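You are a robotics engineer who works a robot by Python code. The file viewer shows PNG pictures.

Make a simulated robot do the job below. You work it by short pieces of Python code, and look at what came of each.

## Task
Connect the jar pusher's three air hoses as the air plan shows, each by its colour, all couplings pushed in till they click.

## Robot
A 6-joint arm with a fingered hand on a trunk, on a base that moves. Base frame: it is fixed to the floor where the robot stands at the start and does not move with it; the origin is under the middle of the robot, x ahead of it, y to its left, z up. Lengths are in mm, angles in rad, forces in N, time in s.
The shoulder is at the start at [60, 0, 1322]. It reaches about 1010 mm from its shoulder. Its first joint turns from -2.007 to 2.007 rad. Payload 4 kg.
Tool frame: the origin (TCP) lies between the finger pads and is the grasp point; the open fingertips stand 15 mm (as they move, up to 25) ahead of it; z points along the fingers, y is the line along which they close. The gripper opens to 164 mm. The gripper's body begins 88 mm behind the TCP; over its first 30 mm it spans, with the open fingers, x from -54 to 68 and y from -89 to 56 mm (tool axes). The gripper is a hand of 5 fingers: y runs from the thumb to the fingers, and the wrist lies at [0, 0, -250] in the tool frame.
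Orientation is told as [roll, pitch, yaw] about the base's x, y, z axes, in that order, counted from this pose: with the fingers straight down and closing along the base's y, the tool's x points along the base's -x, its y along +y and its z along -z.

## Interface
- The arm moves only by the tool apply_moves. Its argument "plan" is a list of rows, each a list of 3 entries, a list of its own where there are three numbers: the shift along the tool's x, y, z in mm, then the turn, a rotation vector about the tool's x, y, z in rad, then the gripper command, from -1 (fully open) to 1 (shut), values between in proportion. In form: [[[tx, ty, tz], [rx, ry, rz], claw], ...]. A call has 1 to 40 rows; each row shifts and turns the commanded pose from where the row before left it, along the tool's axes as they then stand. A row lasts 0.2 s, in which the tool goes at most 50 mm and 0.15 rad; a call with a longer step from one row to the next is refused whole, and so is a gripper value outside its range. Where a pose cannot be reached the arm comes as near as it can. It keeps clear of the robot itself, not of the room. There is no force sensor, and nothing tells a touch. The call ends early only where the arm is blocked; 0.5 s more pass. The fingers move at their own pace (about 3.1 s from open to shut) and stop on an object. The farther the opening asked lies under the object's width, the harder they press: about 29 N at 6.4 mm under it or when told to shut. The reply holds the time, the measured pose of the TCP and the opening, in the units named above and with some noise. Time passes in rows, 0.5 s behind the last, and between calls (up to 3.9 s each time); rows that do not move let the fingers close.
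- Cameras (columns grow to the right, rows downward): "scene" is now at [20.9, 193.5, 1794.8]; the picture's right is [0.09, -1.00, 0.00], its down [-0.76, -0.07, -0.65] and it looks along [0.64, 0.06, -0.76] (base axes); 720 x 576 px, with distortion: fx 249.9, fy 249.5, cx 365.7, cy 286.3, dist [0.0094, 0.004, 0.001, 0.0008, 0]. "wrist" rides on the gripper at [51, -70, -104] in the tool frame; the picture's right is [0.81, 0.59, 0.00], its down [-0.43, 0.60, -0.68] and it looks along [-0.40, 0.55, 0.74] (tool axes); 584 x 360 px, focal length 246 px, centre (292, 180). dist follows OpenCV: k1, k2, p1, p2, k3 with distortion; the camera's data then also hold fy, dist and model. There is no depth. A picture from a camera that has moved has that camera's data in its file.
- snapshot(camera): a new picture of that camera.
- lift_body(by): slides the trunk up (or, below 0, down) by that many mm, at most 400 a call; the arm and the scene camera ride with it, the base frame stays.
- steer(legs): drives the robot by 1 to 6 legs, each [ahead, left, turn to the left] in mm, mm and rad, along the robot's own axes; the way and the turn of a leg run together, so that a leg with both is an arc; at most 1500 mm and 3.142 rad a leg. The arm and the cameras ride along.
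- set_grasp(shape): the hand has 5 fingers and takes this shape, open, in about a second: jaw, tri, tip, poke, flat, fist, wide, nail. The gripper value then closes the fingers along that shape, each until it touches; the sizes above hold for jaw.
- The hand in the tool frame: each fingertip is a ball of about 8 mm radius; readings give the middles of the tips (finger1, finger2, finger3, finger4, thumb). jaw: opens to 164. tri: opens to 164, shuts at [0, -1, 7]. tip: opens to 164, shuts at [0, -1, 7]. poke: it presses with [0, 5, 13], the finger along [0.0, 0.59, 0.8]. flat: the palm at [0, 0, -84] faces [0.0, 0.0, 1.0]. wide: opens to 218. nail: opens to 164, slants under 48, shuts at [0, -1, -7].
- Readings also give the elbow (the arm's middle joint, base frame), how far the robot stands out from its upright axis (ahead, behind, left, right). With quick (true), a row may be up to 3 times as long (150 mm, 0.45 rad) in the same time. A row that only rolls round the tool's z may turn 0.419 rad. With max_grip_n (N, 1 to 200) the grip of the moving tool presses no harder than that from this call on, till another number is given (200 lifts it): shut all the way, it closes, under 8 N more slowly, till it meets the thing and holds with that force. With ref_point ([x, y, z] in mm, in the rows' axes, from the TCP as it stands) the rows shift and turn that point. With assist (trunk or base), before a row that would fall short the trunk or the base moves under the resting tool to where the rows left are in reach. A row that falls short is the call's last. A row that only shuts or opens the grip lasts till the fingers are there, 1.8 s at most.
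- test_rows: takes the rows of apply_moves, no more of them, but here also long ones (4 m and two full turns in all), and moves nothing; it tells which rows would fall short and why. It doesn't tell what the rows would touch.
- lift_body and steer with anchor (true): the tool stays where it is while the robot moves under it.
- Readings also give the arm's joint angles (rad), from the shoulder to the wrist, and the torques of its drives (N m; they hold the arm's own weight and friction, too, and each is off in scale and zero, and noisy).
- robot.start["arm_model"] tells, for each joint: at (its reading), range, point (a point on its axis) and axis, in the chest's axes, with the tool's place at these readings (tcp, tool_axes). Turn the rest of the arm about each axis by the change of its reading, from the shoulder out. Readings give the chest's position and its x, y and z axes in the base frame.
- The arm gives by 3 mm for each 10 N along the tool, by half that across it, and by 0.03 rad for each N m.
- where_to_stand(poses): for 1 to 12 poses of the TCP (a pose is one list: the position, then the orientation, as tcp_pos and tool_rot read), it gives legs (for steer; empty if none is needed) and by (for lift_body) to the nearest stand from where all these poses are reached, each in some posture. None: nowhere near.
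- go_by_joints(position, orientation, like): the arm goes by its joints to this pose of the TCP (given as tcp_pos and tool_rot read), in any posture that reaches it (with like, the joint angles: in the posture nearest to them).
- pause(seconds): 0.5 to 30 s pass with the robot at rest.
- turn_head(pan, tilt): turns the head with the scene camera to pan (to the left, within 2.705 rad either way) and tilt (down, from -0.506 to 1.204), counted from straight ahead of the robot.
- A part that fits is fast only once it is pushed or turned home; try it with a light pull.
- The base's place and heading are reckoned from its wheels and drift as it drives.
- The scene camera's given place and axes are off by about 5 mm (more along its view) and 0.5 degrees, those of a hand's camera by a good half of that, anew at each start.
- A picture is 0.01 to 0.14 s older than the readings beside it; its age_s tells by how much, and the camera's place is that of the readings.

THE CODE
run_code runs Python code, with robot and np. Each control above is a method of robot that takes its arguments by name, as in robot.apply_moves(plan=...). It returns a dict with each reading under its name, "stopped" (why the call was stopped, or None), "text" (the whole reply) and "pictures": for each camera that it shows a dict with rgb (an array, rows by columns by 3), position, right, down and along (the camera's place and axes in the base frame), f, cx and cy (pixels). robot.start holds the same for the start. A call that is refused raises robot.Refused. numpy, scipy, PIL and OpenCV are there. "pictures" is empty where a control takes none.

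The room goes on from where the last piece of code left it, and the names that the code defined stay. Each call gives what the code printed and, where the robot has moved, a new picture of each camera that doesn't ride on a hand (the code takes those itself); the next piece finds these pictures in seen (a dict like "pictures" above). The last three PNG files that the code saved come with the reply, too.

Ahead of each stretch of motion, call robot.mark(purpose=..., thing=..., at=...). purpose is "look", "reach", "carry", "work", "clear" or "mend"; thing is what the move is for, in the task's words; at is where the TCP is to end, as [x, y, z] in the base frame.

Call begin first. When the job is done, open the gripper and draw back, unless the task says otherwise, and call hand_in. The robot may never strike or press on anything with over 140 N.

Request:
begin()

```text
The code runs in /workdir/runs/start0.
time_s: 0.0
tcp_pos: [444.0, -115.3, 1159.6]
tool_rot: [0.0, 0.0, -0.001]
opening: 164.0
shape: jaw
fingertips: [[85.4, -27.6, 7.4], [52.6, 73.3, 7.3], [-53.3, 72.3, 7.1], [-85.3, -28.4, 6.9], [0.5, -90.3, 6.9]]
joint angles: [0.291, 0.131, 0.0, 2.218, 0.0, 0.792, -1.862]
joint torques: [-0.41, -12.9, 0.34, -8.84, 0.0, 0.08, -0.08]
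elbow: [142.0, -23.0, 1667.3]
trunk travel left (down, up): [-850.0, 140.0]
robot x, y, heading: [0.2, 1.5, 0.001]
stands out: [541.0, 308.0, 308.0, 308.0]
chest position: [2.2, -0.9, 1322.0]
chest axes: [[1.0, 0.0, -0.0009], [0.0, 1.0, -0.0005], [0.0009, 0.0005, 1.0]]
head pan, tilt: [0.091, 0.866]
at 0 s; pictures: scene
```

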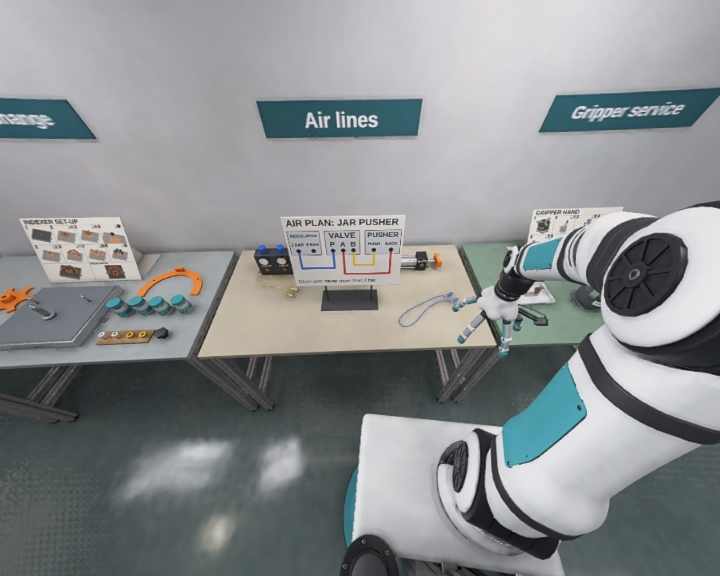

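```python
from PIL import Image
import cv2, json
s=robot.start
print({k:(v if k!='pictures' else None) for k,v in s.items()})
p=s['pictures']['scene']
print({k:v for k,v in p.items() if k!='rgb'})
def crop(p,box,sc,name):
    im=Image.fromarray(p['rgb'] if isinstance(p,dict) else p).crop(box)
    im=im.resize((int(im.width*sc),int(im.height*sc)),Image.BICUBIC); im.save(name)
crop(p,(230,200,490,370),5,'a.png')
w=robot.snapshot(camera='wrist')
print(w.keys())
pw=w['pictures']['wrist']
print({k:v for k,v in pw.items() if k!='rgb'})
crop(pw,(0,0,584,360),2,'w.png')
```

```text
{'stopped': None, 'text': 'time_s: 0.0\ntcp_pos: [444.0, -115.3, 1159.6]\ntool_rot: [0.0, 0.0, -0.001]\nopening: 164.0\nshape: jaw\nfingertips: [[85.4, -27.6, 7.4], [52.6, 73.3, 7.3], [-53.3, 72.3, 7.1], [-85.3, -28.4, 6.9], [0.5, -90.3, 6.9]]\njoint angles: [0.291, 0.131, 0.0, 2.218, 0.0, 0.792, -1.862]\njoint torques: [-0.41, -12.9, 0.34, -8.84, 0.0, 0.08, -0.08]\nelbow: [142.0, -23.0, 1667.3]\ntrunk travel left (down, up): [-850.0, 140.0]\nrobot x, y, heading: [0.2, 1.5, 0.001]\nstands out: [541.0, 308.0, 308.0, 308.0]\nchest position: [2.2, -0.9, 1322.0]\nchest axes: [[1.0, 0.0, -0.0009], [0.0, 1.0, -0.0005], [0.0009, 0.0005, 1.0]]\nhead pan, tilt: [0.091, 0.866]', 'time_s': 0.0, 'tcp_pos': [444.0, -115.3, 1159.6], 'tool_rot': [0.0, 0.0, -0.001], 'opening': 164.0, 'shape': 'jaw', 'fingertips': [[85.4, -27.6, 7.4], [52.6, 73.3, 7.3], [-53.3, 72.3, 7.1], [-85.3, -28.4, 6.9], [0.5, -90.3, 6.9]], 'joint angles': [0.291, 0.131, 0.0, 2.218, 0.0, 0.792, -1.862], 'joint torques': [-0.41, -12.9, 0.34, -8.84, 0.0, 0.08, -0.08], 'elbow': [142.0, -23.0, 1667.3], 'trunk travel left (down, up)': [-850.0, 140.0], 'robot x, y, heading': [0.2, 1.5, 0.001], 'stands out': [541.0, 308.0, 308.0, 308.0], 'chest position':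 [2.2, -0.9, 1322.0], 'chest axes': [[1.0, 0.0, -0.0009], [0.0, 1.0, -0.0005], [0.0009, 0.0005, 1.0]], 'head pan, tilt': [0.091, 0.866], 'pictures': None, 'arm_model': {'at': [0.29095, 0.13107, 0.0, 2.21796, -0.00035, 0.79255, -1.86139], 'range': [[-1.95477, 1.95477], [-0.31416, 2.70526], [0.0, 0.0], [0.03491, 2.56563], [-2.86234, 2.86234], [-1.41372, 1.41372], [-3.00197, 3.00197]], 'point': [[58.9, -0.6, -99.6], [58.8, -0.7, 0.4], [72.0, -4.7, 105.3], [139.7, -25.1, 345.1], [254.2, -59.4, 282.1], [441.9, -115.4, 89.2], [442.0, -115.4, 19.2]], 'axis': [[0.0009, 0.0005, -1.0], [0.2869, 0.958, 0.0007], [0.0, 0.0, 0.0], [0.2869, 0.958, 0.0007], [0.6828, -0.204, -0.7016], [0.2867, 0.958, 0.0005], [0.0007, 0.0003, -1.0]], 'slides': [False, False, False, False, False, False, False], 'tcp': [442.1, -115.4, -160.8], 'tool_axes': [[-1.0, 0.0001, -0.0007], [0.0001, 1.0, 0.0003], [0.0007, 0.0003, -1.0]]}}
{'position': array([  20.9,  193.5, 1794.8]), 'right': array([ 9.070e-02, -9.959e-01,  4.000e-04]), 'down': array([-0.7591, -0.0694, -0.6472]), 'along': array([ 0.6446,  0.0584, -0.7623]), 'f': 249.9, 'cx': 365.7, 'cy': 286.3, 'fy': 249.5, 'dist': array([0.0094, 0.004 , 0.001 , 0.0008, 0.    ]), 'model': 'radial', 'age_s': 0.034}
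dict_keys(['stopped', 'text', 'taken', 'pictures'])
{'position': array([ 393.3, -183.2, 1263.6]), 'right': array([-8.082e-01,  5.890e-01, -6.000e-04]), 'down': array([0.433 , 0.5948, 0.6772]), 'along': array([ 0.3992,  0.5471, -0.7358]), 'f': 246.0, 'cx': 292.0, 'cy': 180.0, 'age_s': 0.039}
at 0 s; pictures: a.png, w.png
```

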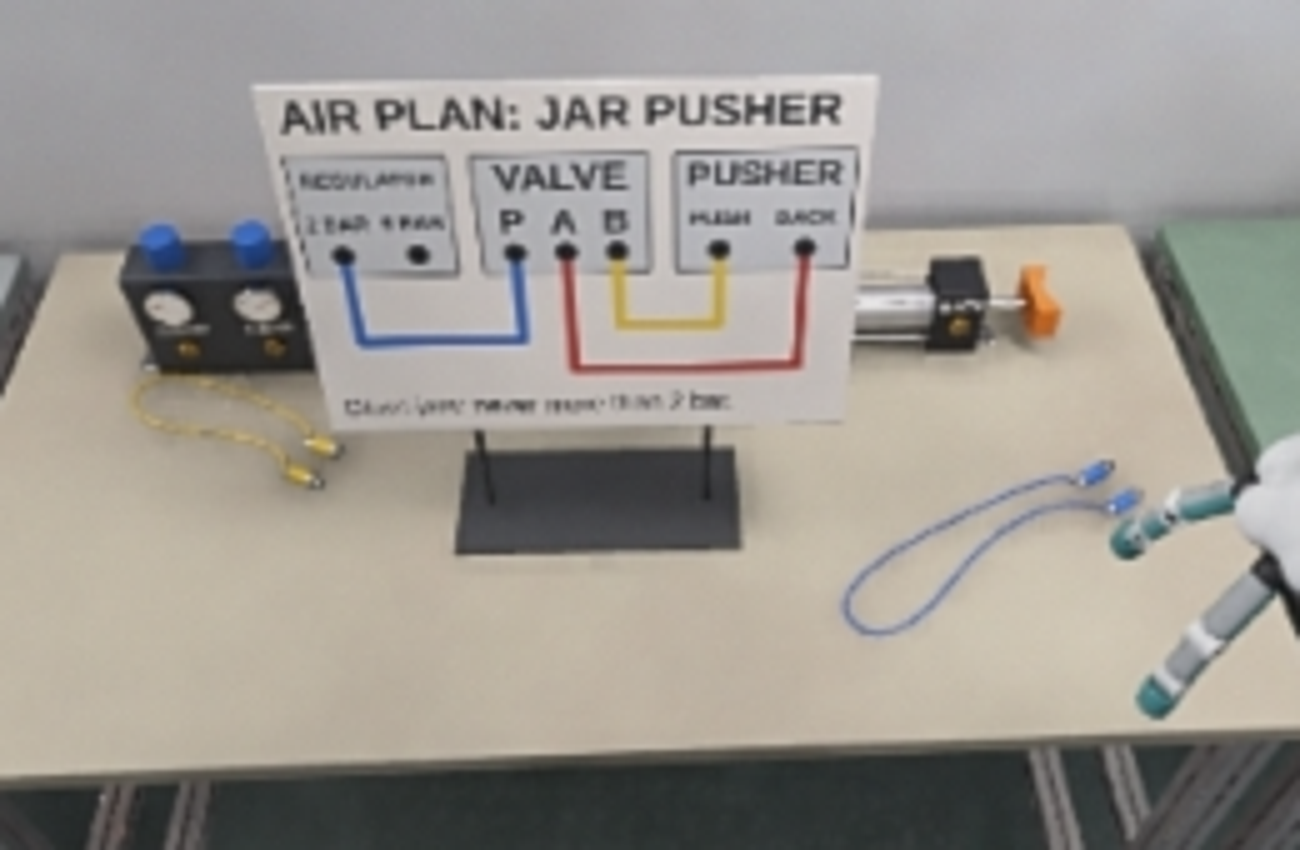

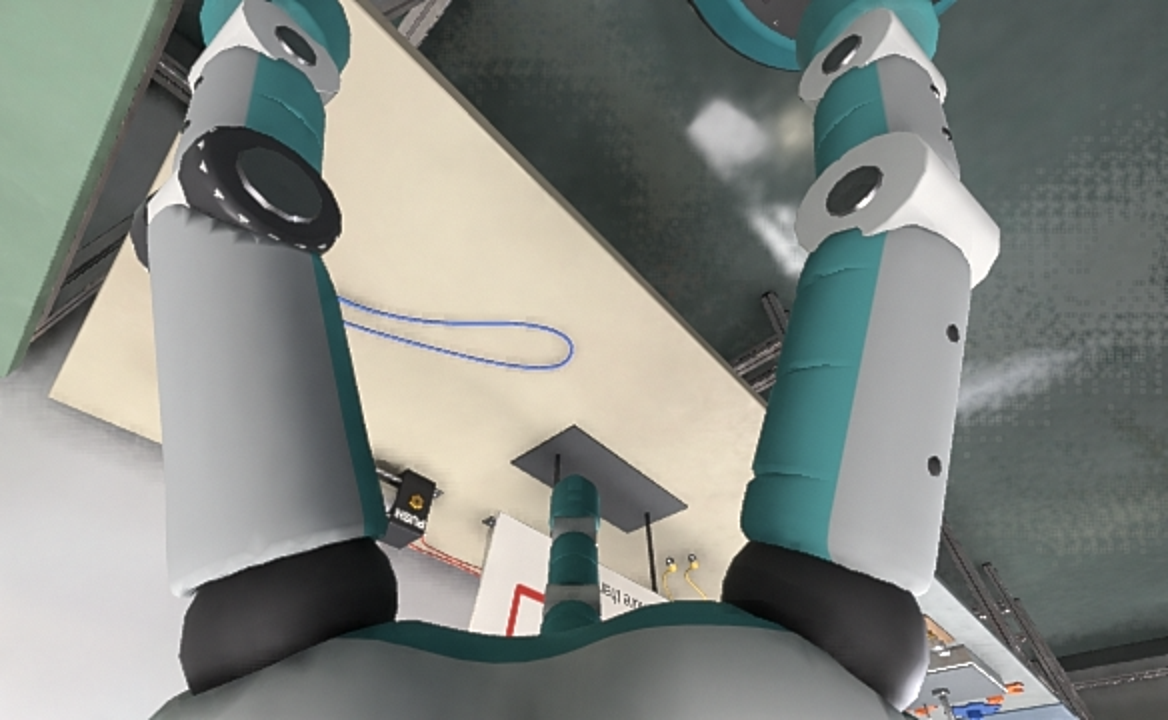

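```python
from scipy.spatial.transform import Rotation as Rot
def ray(p,u,v):
    fy=p.get('fy',p['f'])
    if 'dist' in p:
        K=np.array([[p['f'],0,p['cx']],[0,fy,p['cy']],[0,0,1.]])
        x,y=cv2.undistortPoints(np.array([[[u,v]]],float),K,np.array(p['dist'],float))[0,0]
    else: x,y=(u-p['cx'])/p['f'],(v-p['cy'])/fy
    d=x*np.array(p['right'])+y*np.array(p['down'])+np.array(p['along'])
    return np.array(p['position'],float),d/np.linalg.norm(d)
def proj(p,X):
    X=np.atleast_2d(np.array(X,float))-p['position']
    c=np.stack([X@p['right'],X@p['down'],X@p['along']],1)
    fy=p.get('fy',p['f'])
    K=np.array([[p['f'],0,p['cx']],[0,fy,p['cy']],[0,0,1.]])
    uv=cv2.projectPoints(c,np.zeros(3),np.zeros(3),K,np.array(p.get('dist',np.zeros(5)),float))[0][:,0]
    return uv if len(uv)>1 else uv[0]
def onz(p,u,v,z):
    o,d=ray(p,u,v); return o+d*(z-o[2])/d[2]
def tri(obs):
    A=np.zeros((3,3));b=np.zeros(3);rs=[]
    for p,u,v in obs:
        o,d=ray(p,u,v);M=np.eye(3)-np.outer(d,d);A+=M;b+=M@o;rs.append((o,M))
    X=np.linalg.solve(A,b)
    return X,[round(float(np.linalg.norm(M@(X-o))),1) for o,M in rs]
def snap(cam,n=1):
    ps=[robot.snapshot(camera=cam)['pictures'][cam] for i in range(n)]
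    q=dict(ps[-1]); q['rgb']=np.mean([a['rgb'].astype(float) for a in ps],0).round().astype(np.uint8)
    for k in ['position','right','down','along']: q[k]=np.mean([a[k] for a in ps],0)
    return q
from PIL import ImageDraw
def zoom(p,box,sc,name,step=None,pts=None):
    rgb=p['rgb'] if isinstance(p,dict) else p
    x0,y0,x1,y1=[int(round(b)) for b in box]
    im=Image.fromarray(rgb).crop((x0,y0,x1,y1)).resize((int((x1-x0)*sc),int((y1-y0)*sc)),Image.LANCZOS)
    d=ImageDraw.Draw(im)
    step=step or (10 if x1-x0<200 else 20 if x1-x0<400 else 50)
    for x in range(-(-x0//step)*step,x1,step):
        X=(x-x0+.5)*sc; d.line([X,0,X,8],fill=(255,0,255)); d.text((X+2,8),str(x),fill=(255,0,255))
    for y in range(-(-y0//step)*step,y1,step):
        Y=(y-y0+.5)*sc; d.line([0,Y,8,Y],fill=(255,0,255)); d.text((10,Y-5),str(y),fill=(255,0,255))
    if pts is not None:
        for u,v in np.atleast_2d(pts):
            X=(u-x0+.5)*sc;Y=(v-y0+.5)*sc; d.line([X-5,Y,X+5,Y],fill=(0,255,0));d.line([X,Y-5,X,Y+5],fill=(0,255,0))
    im.save(name)
np.set_printoptions(precision=2,suppress=True)
S0=snap('scene',8);W0=snap('wrist',8)
zoom(S0,(240,205,360,315),10,'a.png');zoom(S0,(350,205,480,335),9,'b.png');zoom(W0,(160,130,380,330),6,'w.png')
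```

```text
at 0 s; pictures: a.png, b.png, w.png
```

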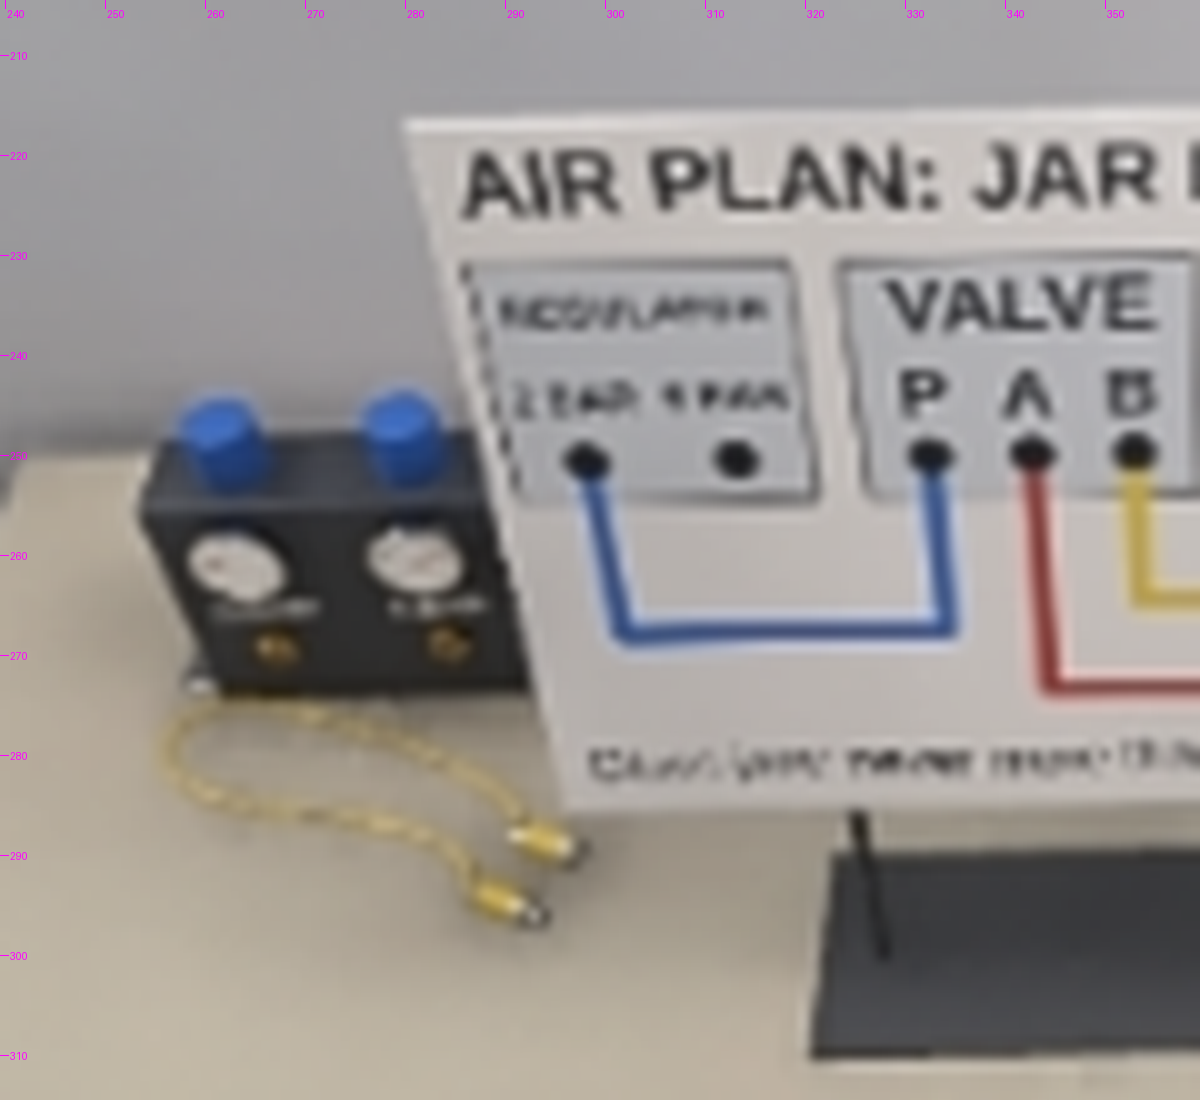

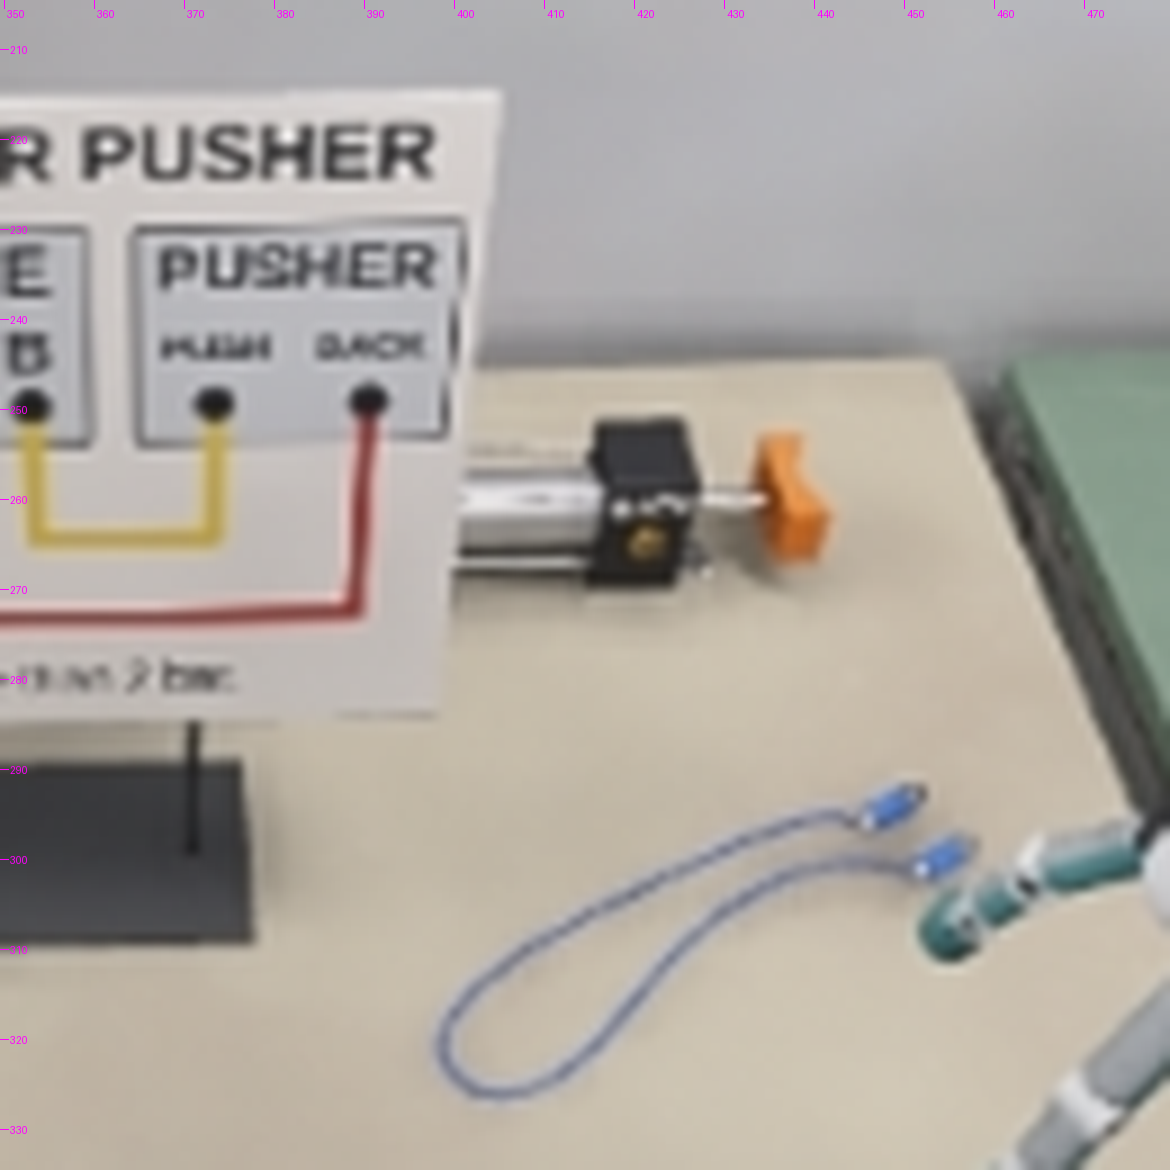

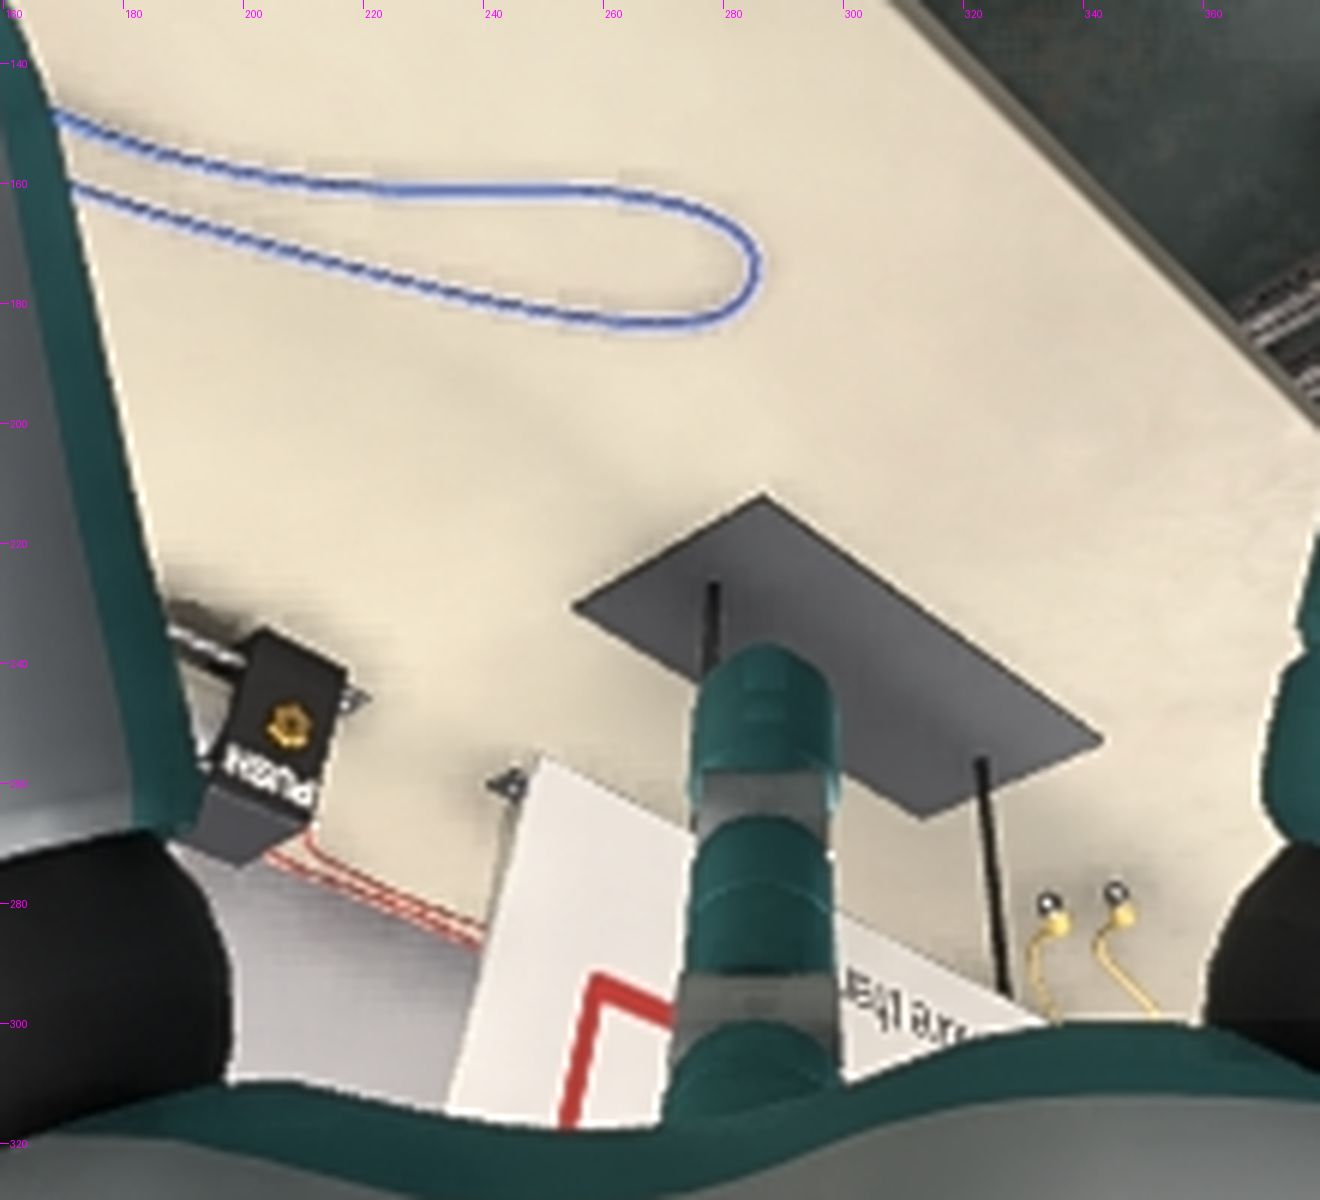

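```python
for n,a,b in [('FL',(320.5,310),(343,252.7)),('FR',(377.5,309),(286.5,211.7)),('BR',(376,289),(254.7,230.4)),('BL',(322.7,289.8),(313,265.5)),('board br',(398,283.7),(249.7,255.7)),('y1',(293,296),(345.5,278.3)),('y2',(297,289.5),(334.3,280.3))]:
    print(n,tri([(S0,*a),(W0,*b)]))
```

```text
FL (array([662.58, 459.36, 853.33]), [5.1, 5.1])
FR (array([687.34, 199.27, 855.83]), [2.8, 2.8])
BR (array([808.05, 213.38, 853.69]), [3.1, 3.1])
BL (array([781.98, 473.37, 852.49]), [4.5, 4.5])
board br (array([ 715.47,  120.47, 1007.96]), [2.1, 2.1])
y1 (array([730.25, 605.93, 857.53]), [6.9, 6.9])
y2 (array([770.9, 597.6, 857.2]), [6.2, 6.2])
at 0 s; pictures: none, as the robot has not moved
```

```python
ZT=850
for n,a in dict(tFL=(198,357),tFR=(497,345),tBL=(241,250),tBR=(454,244.5),regL=(261,274),regR=(292,273.5),pushBackL=(415,269.7),pushBackR=(424.5,269.5),pushBack_top=(420,251),b1=(449,294),b2=(454.5,300),bloop=(399,321),yloop=(256,279),y1=(290,294.5),y2=(294,289)).items():
    print(n,onz(S0,*a,ZT))
for n,a in dict(pL=(217,241),pR=(203.5,234),red=(225,280),scr=(243,260)).items(): print(n,onz(W0,*a,ZT))
# board plane
def onplane(p,u,v,P,n):
    o,d=ray(p,u,v); return o+d*((np.array(P)-o)@n)/(d@n)
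ex=np.array([121,14,0.]);ex/=np.linalg.norm(ex)
for a in [(280,216.5),(405.3,214.7),(296,285.6),(398,283.7)]: print(onplane(S0,*a,[715,120,1008],ex))
print(onz(S0,328,300.5,856),onz(S0,370.7,299.6,856))
zoom(S0,(150,90,560,420),3,'a.png')
```

```text
tFL [391.48 897.57 850.  ]
tFR [ 553.09 -301.25  850.  ]
tBL [1024.41  991.95  850.  ]
tBR [1182.21 -212.76  850.  ]
regL [854.04 812.77 850.  ]
regR [872.   654.33 850.  ]
pushBackL [957.59  18.38 850.  ]
pushBackR [963.61 -31.34 850.  ]
pushBack_top [1107.98  -14.95  850.  ]
b1 [ 807.96 -138.79  850.  ]
b2 [ 773.45 -160.1   850.  ]
bloop [632.04 100.58 850.  ]
yloop [817.91 825.43 850.  ]
y1 [734.99 624.81 850.  ]
y2 [770.53 615.15 850.  ]
pL [941.89 192.02 850.  ]
pR [946.48 145.02 850.  ]
red [1107.86  381.44  850.  ]
scr [955.78 316.86 850.  ]
[ 668.46  522.21 1338.9 ]
[ 713.75  130.83 1339.15]
[ 666.1   542.67 1005.25]
[ 714.9   120.84 1005.45]
[711.32 433.96 856.  ] [734.86 234.48 856.  ]
at 0 s; pictures: a.png
```

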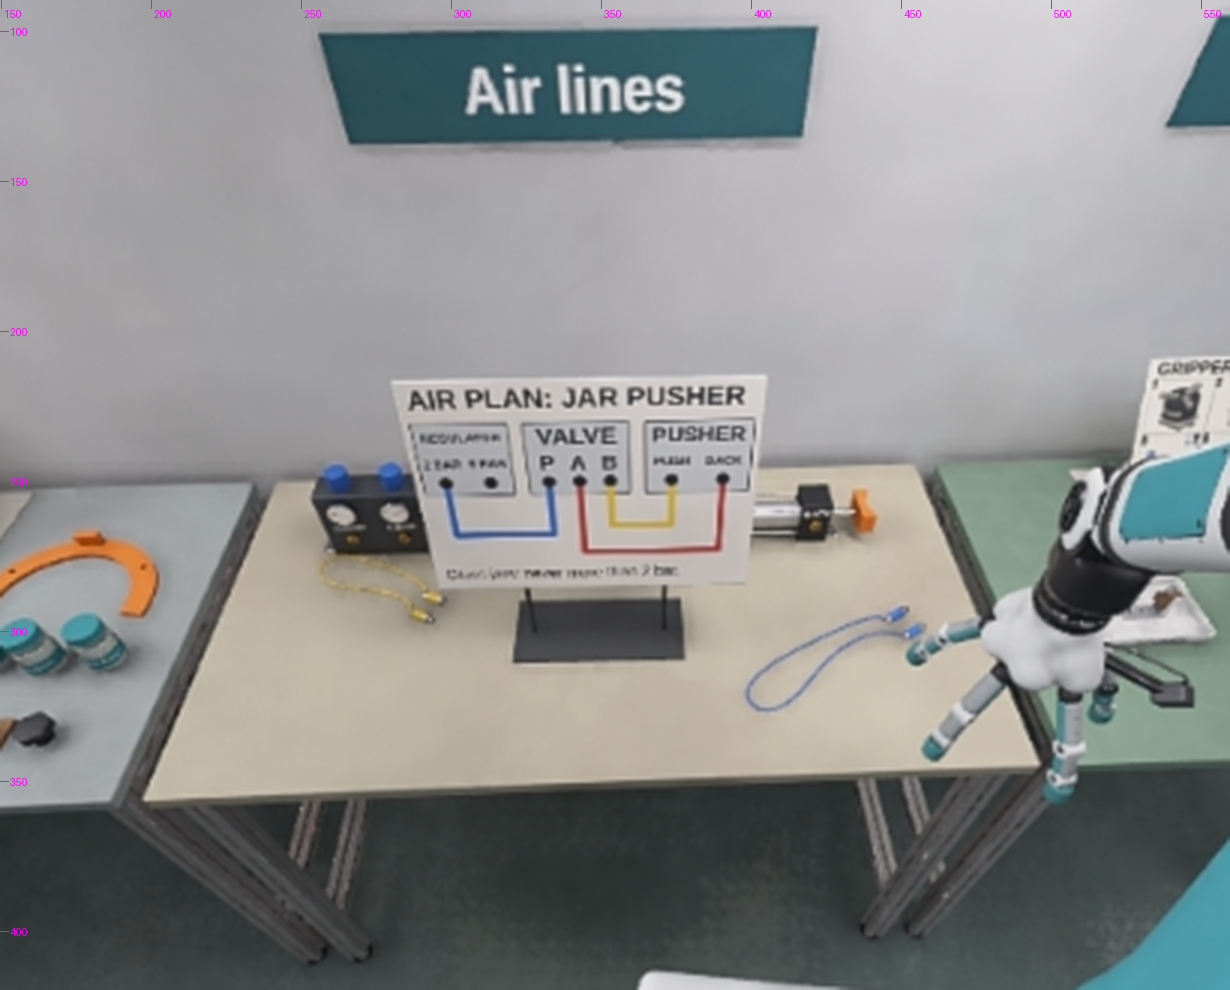

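```python
from scipy.spatial.transform import Slerp
TH=0.133
def Rz(a): return Rot.from_euler('z',a).as_matrix()
def Ry(a): return Rot.from_euler('y',a).as_matrix()
def Rx(a): return Rot.from_euler('x',a).as_matrix()
R0=np.diag([-1.,1,-1])
def rpy2R(r): return Rot.from_euler('xyz',r).as_matrix()@R0
def R2rpy(R): return Rot.from_matrix(R@R0.T).as_euler('xyz')
def B(u,v,z): return Rz(TH)@np.array([u,v,z],float)
def T(X): return np.array(X,float)@Rz(TH)
ST={'last':robot.start,'p':np.array(robot.start['tcp_pos']),'R':rpy2R(robot.start['tool_rot']),'g':-1.0}
def meas(r=None):
    r=r or ST['last']; return np.array(r['tcp_pos']),rpy2R(r['tool_rot'])
def sync(r):
    ST['last']=r; ST['p'],ST['R']=meas(r)
def g_of(op): return float(np.clip(1-2*op/164,-1,1))
def mkrows(way,v=40,w=0.12,blend=40,ease=True,start=None):
    # way: list of (pos,R,grip); smooth path through them
    p0,Rr0,g0=start or (ST['p'],ST['R'],ST['g'])
    P=[np.array(p0,float)];Rs=[Rr0];G=[g0]
    for p,R,g in way:
        P.append(P[-1] if p is None else np.array(p,float));Rs.append(Rs[-1] if R is None else R);G.append(G[-1] if g is None else g)
    d=[max(np.linalg.norm(P[i+1]-P[i])/v,Rot.from_matrix(Rs[i].T@Rs[i+1]).magnitude()/w,1e-3) for i in range(len(P)-1)]
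    t=np.r_[0,np.cumsum(d)];L=t[-1];P=np.array(P)
    sl=Slerp(t,Rot.from_matrix(Rs))
    def pos(s):
        for i in range(1,len(t)-1):
            b=min(blend/v,d[i-1]/2,d[i]/2)
            if b>0 and abs(s-t[i])<b:
                a=(s-t[i]+b)/(2*b);A=P[i]+(P[i-1]-P[i])*b/d[i-1];C=P[i]+(P[i+1]-P[i])*b/d[i]
                return (1-a)**2*A+2*a*(1-a)*P[i]+a*a*C
        return np.array([np.interp(s,t,P[:,k]) for k in range(3)])
    n=int(np.ceil(L))
    if ease and L>1.2:
        n+=2; wt=np.ones(n); wt[0]=wt[-1]=.35; 
        if n>4: wt[1]=wt[-2]=.7
        while L/wt.sum()>1.0: wt=np.insert(wt,len(wt)//2,1.)
    else: wt=np.ones(max(n,1))
    ss=np.minimum(np.cumsum(wt)/wt.sum()*L,L)
    rows=[];pp,RR=P[0],Rs[0];poses=[]
    for s in ss:
        p=pos(s);R=sl(s).as_matrix();g=float(np.interp(s,t,G))
        rows.append([(RR.T@(p-pp)).tolist(),Rot.from_matrix(RR.T@R).as_rotvec().tolist(),g]);pp,RR=p,R;poses.append((p,R,g))
    return rows,poses
def show(r):
    p,R=meas(r)
    print('t',r['time_s'],'stopped',r['stopped'],'| tcp(T)',T(p),'rpy',np.round(r['tool_rot'],3).tolist(),'open',r['opening'],'| err',T(p-ST['p']),np.round(Rot.from_matrix(R@ST['R'].T).as_rotvec(),3).tolist())
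    print('  q',r['joint angles'],'tau',r['joint torques'],'base',r['robot x, y, heading'],'chest z',r['chest position'][2])
def go(way,v=40,w=0.12,blend=40,ease=True,extra=0,quiet=False,**kw):
    rows,poses=mkrows(way,v,w,blend,ease)
    for i in range(extra): rows.append([[0,0,0],[0,0,0],rows[-1][2]]);poses.append(poses[-1])
    for i in range(0,len(rows),40):
        r=robot.apply_moves(plan=rows[i:i+40],**kw); ST['last']=r
        ST['p'],ST['R'],ST['g']=poses[min(i+40,len(rows))-1]
        if r['stopped']:
            print('STOPPED',r['text']); sync(r); break
    if not quiet: show(r)
    return r
def test(way,**kw):
    rows,poses=mkrows(way,**kw); r=robot.test_rows(plan=rows[:40]); print(len(rows),'rows:',r['text'])
def leg_to(u,v,h=None):
    x,y,a=ST['last']['robot x, y, heading']; h=TH if h is None else h
    d=Rz(-a)[:2,:2]@(B(u,v,0)[:2]-[x,y]); t=h-a
    V=np.eye(2) if abs(t)<1e-4 else np.array([[np.sin(t),-(1-np.cos(t))],[1-np.cos(t),np.sin(t)]])/t
    al=np.linalg.solve(V,d); return [float(al[0]),float(al[1]),float(t)]
# arm model
AM=robot.start['arm_model']
def fk(q):
    R=np.eye(3);t=np.zeros(3);pts=[]
    for i in range(7):
        a=np.array(AM['axis'][i]);c=np.array(AM['point'][i]);pts.append(R@c+t)
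        if np.linalg.norm(a)>0.5:
            Ri=Rot.from_rotvec(a/np.linalg.norm(a)*(q[i]-AM['at'][i])).as_matrix()
            t=R@(c-Ri@c)+t;R=R@Ri
    return R@np.array(AM['tcp'])+t,R@np.array(AM['tool_axes']).T,pts
from scipy.optimize import least_squares
def ik(p,R,base,chz,q0=None):
    Rb=Rz(base[2]);pl=Rb.T@(np.array(p)-[base[0],base[1],chz]);Rl=Rb.T@R
    q0=np.array(q0 if q0 is not None else ST['last']['joint angles'],float);idx=[0,1,3,4,5,6]
    def f(x):
        q=q0.copy();q[idx]=x;a,b,_=fk(q);return np.r_[a-pl,200*Rot.from_matrix(b.T@Rl).as_rotvec()]
    s=least_squares(f,q0[idx]);q=q0.copy();q[idx]=s.x
    lim=min(min(q[i]-AM['range'][i][0],AM['range'][i][1]-q[i]) for i in idx)
    return q,round(float(np.linalg.norm(s.fun)),1),round(float(lim),2),[Rb@x+[base[0],base[1],chz] for x in fk(q)[2]]
base=[*B(250,380,0)[:2],TH]
for name,p,yaw in [('pre',B(785,236,1420),-np.pi/2),('grip',B(785,236,1285),-np.pi/2),('put',B(660,700,1300),-np.pi*.75),('reg',B(900,650,890),0),('val',B(900,295,890),0)]:
    print(name,ik(p,Rz(TH+yaw)@R0,base,1455)[:3])
print(leg_to(250,380))
for a in [(270,408),(443,401),(265,392)]: print(T(onz(S0,*a,0)))
print(onz(S0,346,510,250),onz(S0,365,415,1150))
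test([([535,-144,1280],Rz(-np.pi/2)@R0,-1)])
```

```text
pre (array([ 0.29,  0.21,  0.  ,  1.77, -0.  ,  1.17, -0.29]), 0.0, 0.25)
grip (array([ 0.29,  0.38,  0.  ,  1.91, -0.  ,  0.86, -0.29]), 0.0, 0.55)
put (array([-0.74,  0.3 ,  0.  ,  1.97,  0.  ,  0.87,  1.52]), 0.0, 0.54)
reg (array([-0.43,  1.57,  0.  ,  0.85, -0.  ,  0.73, -1.14]), 0.0, 0.69)
val (array([ 0.14,  1.43,  0.  ,  1.17, -0.  ,  0.54, -1.71]), 0.0, 0.87)
[224.25670055365086, 394.46375778692425, 0.132]
[535.24 804.37   0.  ]
[ 530.47 -354.45    0.  ]
[639.98 860.2    0.  ]
[-19.3  280.46 250.  ] [ 170.76  208.66 1150.  ]
16 rows: every row is in reach
fingertips at the last pose, as now bent (base frame): [[506.0, -58.0, 1274.0], [607.0, -90.0, 1274.0], [607.0, -196.0, 1274.0], [506.0, -228.0, 1274.0], [444.0, -143.0, 1274.0]]
at 0 s; pictures: scene
```

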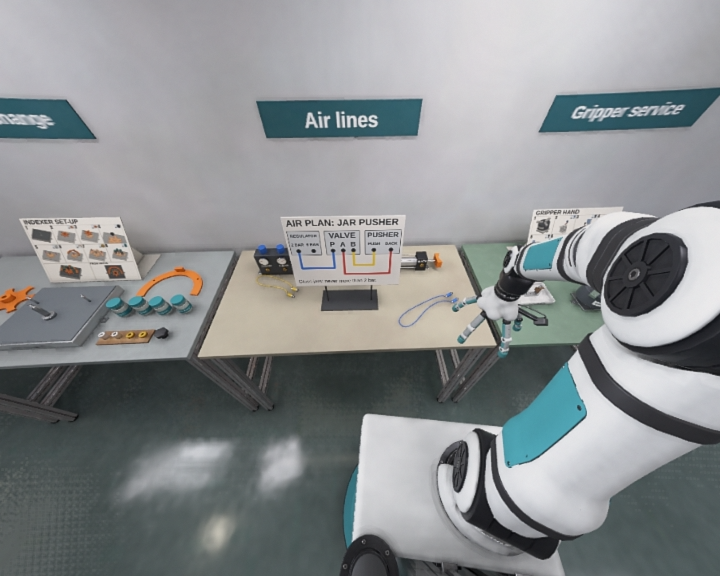

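```python
robot.mark(purpose='reach',thing='air plan stand (in the way of the valve)',at=B(785,236,1420).tolist())
r=robot.lift_body(by=130); sync(r); show(r)
r=go([([535,-144,1420],Rz(-np.pi/2)@R0,-1)])
S1=snap('scene',4)
r=robot.steer(legs=[leg_to(250,380)]); sync(r); show(r); print(r['text'])
S2=snap('scene',6);W2=snap('wrist',6)
zoom(W2,(0,0,584,360),2.4,'w.png'); zoom(S2,(150,150,650,450),2.8,'a.png')
```

```text
t 2.1 stopped None | tcp(T) [ 426.25 -172.04 1289.7 ] rpy [-0.001, 0.0, -0.001] open 164.0 | err [0. 0. 0.] [0.0, 0.0, 0.0]
  q [0.291, 0.131, 0.0, 2.218, -0.002, 0.792, -1.861] tau [-0.3, -13.15, 0.62, -8.87, -0.07, 0.14, -0.07] base [0.2, 1.5, 0.001] chest z 1450.5
t 6.5 stopped None | tcp(T) [ 509.93 -214.72 1420.6 ] rpy [0.005, -0.002, -1.569] open 164.0 | err [-1.25 -1.04  0.6 ] [-0.002, -0.005, 0.002]
  q [0.298, 0.188, 0.0, 1.778, 0.0, 1.171, -0.302] tau [-0.07, -15.72, 0.59, -10.06, 0.08, 0.13, -0.14] base [0.2, 1.5, 0.001] chest z 1450.6
t 9.6 stopped None | tcp(T) [ 780.79  226.16 1419.9 ] rpy [0.002, -0.002, -1.445] open 164.0 | err [0. 0. 0.] [0.0, 0.0, 0.0]
  q [0.297, 0.188, 0.0, 1.778, -0.002, 1.171, -0.3] tau [-0.12, -16.03, 0.44, -10.42, 0.05, 0.03, -0.05] base [195.2, 405.2, 0.124] chest z 1452.8
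time_s: 9.6
tcp_pos: [743.9, 327.7, 1419.9]
tool_rot: [0.002, -0.002, -1.445]
opening: 164.0
shape: jaw
fingertips: [[85.4, -27.6, 7.4], [52.6, 73.3, 7.3], [-53.3, 72.3, 7.1], [-85.3, -28.4, 6.9], [0.5, -90.3, 6.9]]
joint angles: [0.297, 0.188, 0.0, 1.778, -0.002, 1.171, -0.3]
joint torques: [-0.12, -16.03, 0.44, -10.42, 0.05, 0.03, -0.05]
elbow: [359.4, 392.8, 1788.8]
trunk travel left (down, up): [-980.0, 10.0]
robot x, y, heading: [195.2, 405.2, 0.124]
stands out: [618.0, 308.0, 308.0, 309.0]
chest position: [198.4, 405.4, 1452.8]
chest axes: [[0.9922, 0.1243, -0.0013], [-0.1243, 0.9922, -0.0006], [0.0012, 0.0008, 1.0]]
head pan, tilt: [0.091, 0.866]
at 10 s; pictures: scene, w.png, a.png
```

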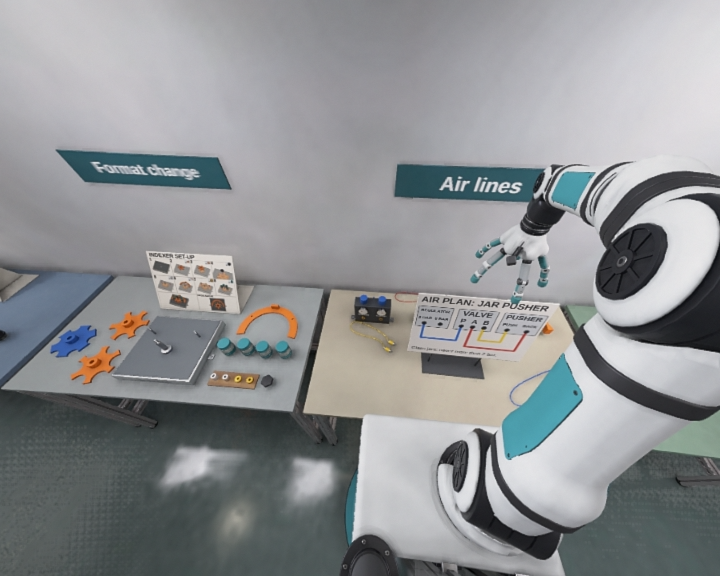

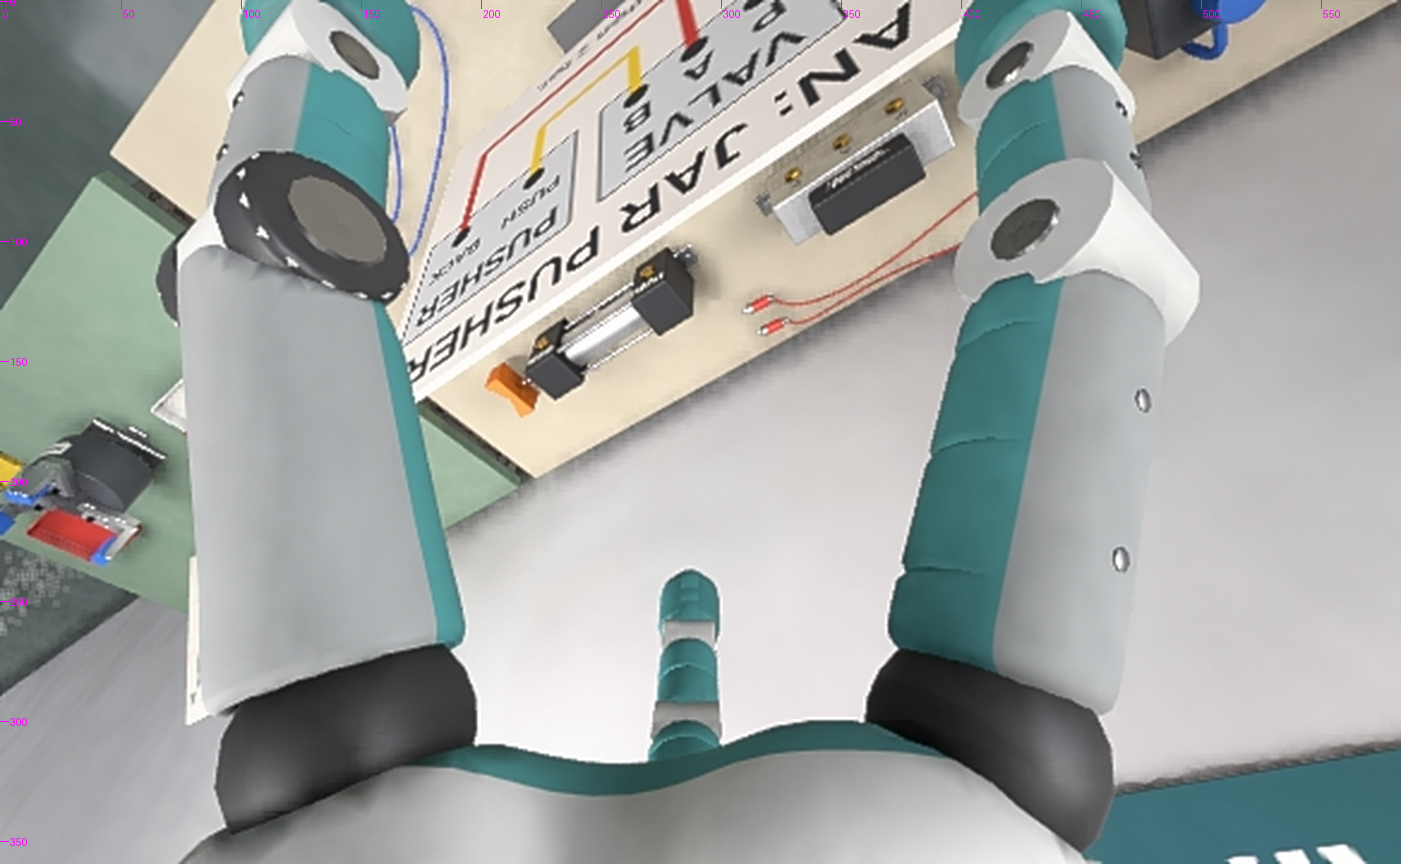

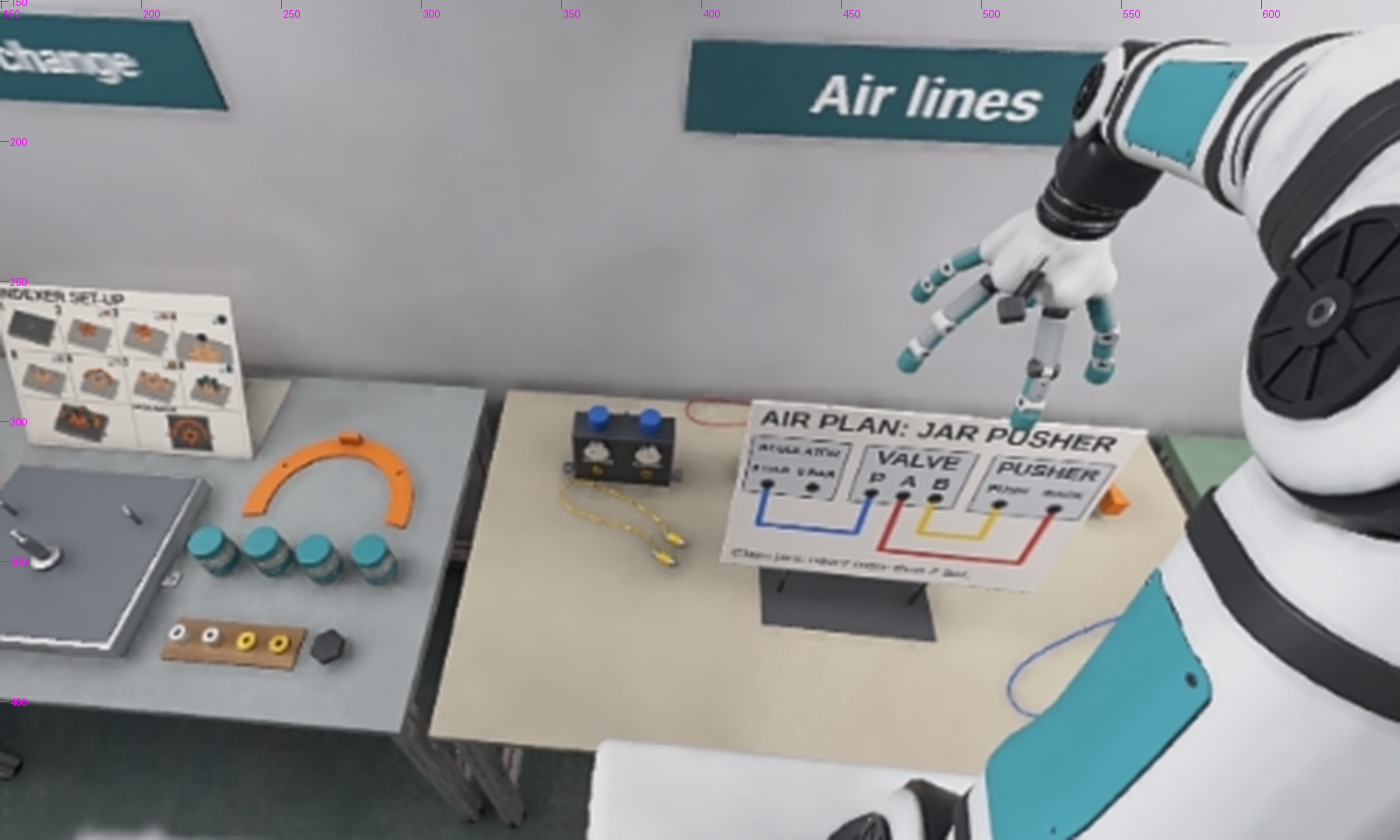

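```python
zoom(W2,(290,0,420,150),9,'w.png'); zoom(W2,(160,70,310,200),8,'a.png'); zoom(S2,(340,280,570,390),6,'b.png')
```

```text
at 10 s; pictures: w.png, a.png, b.png
```

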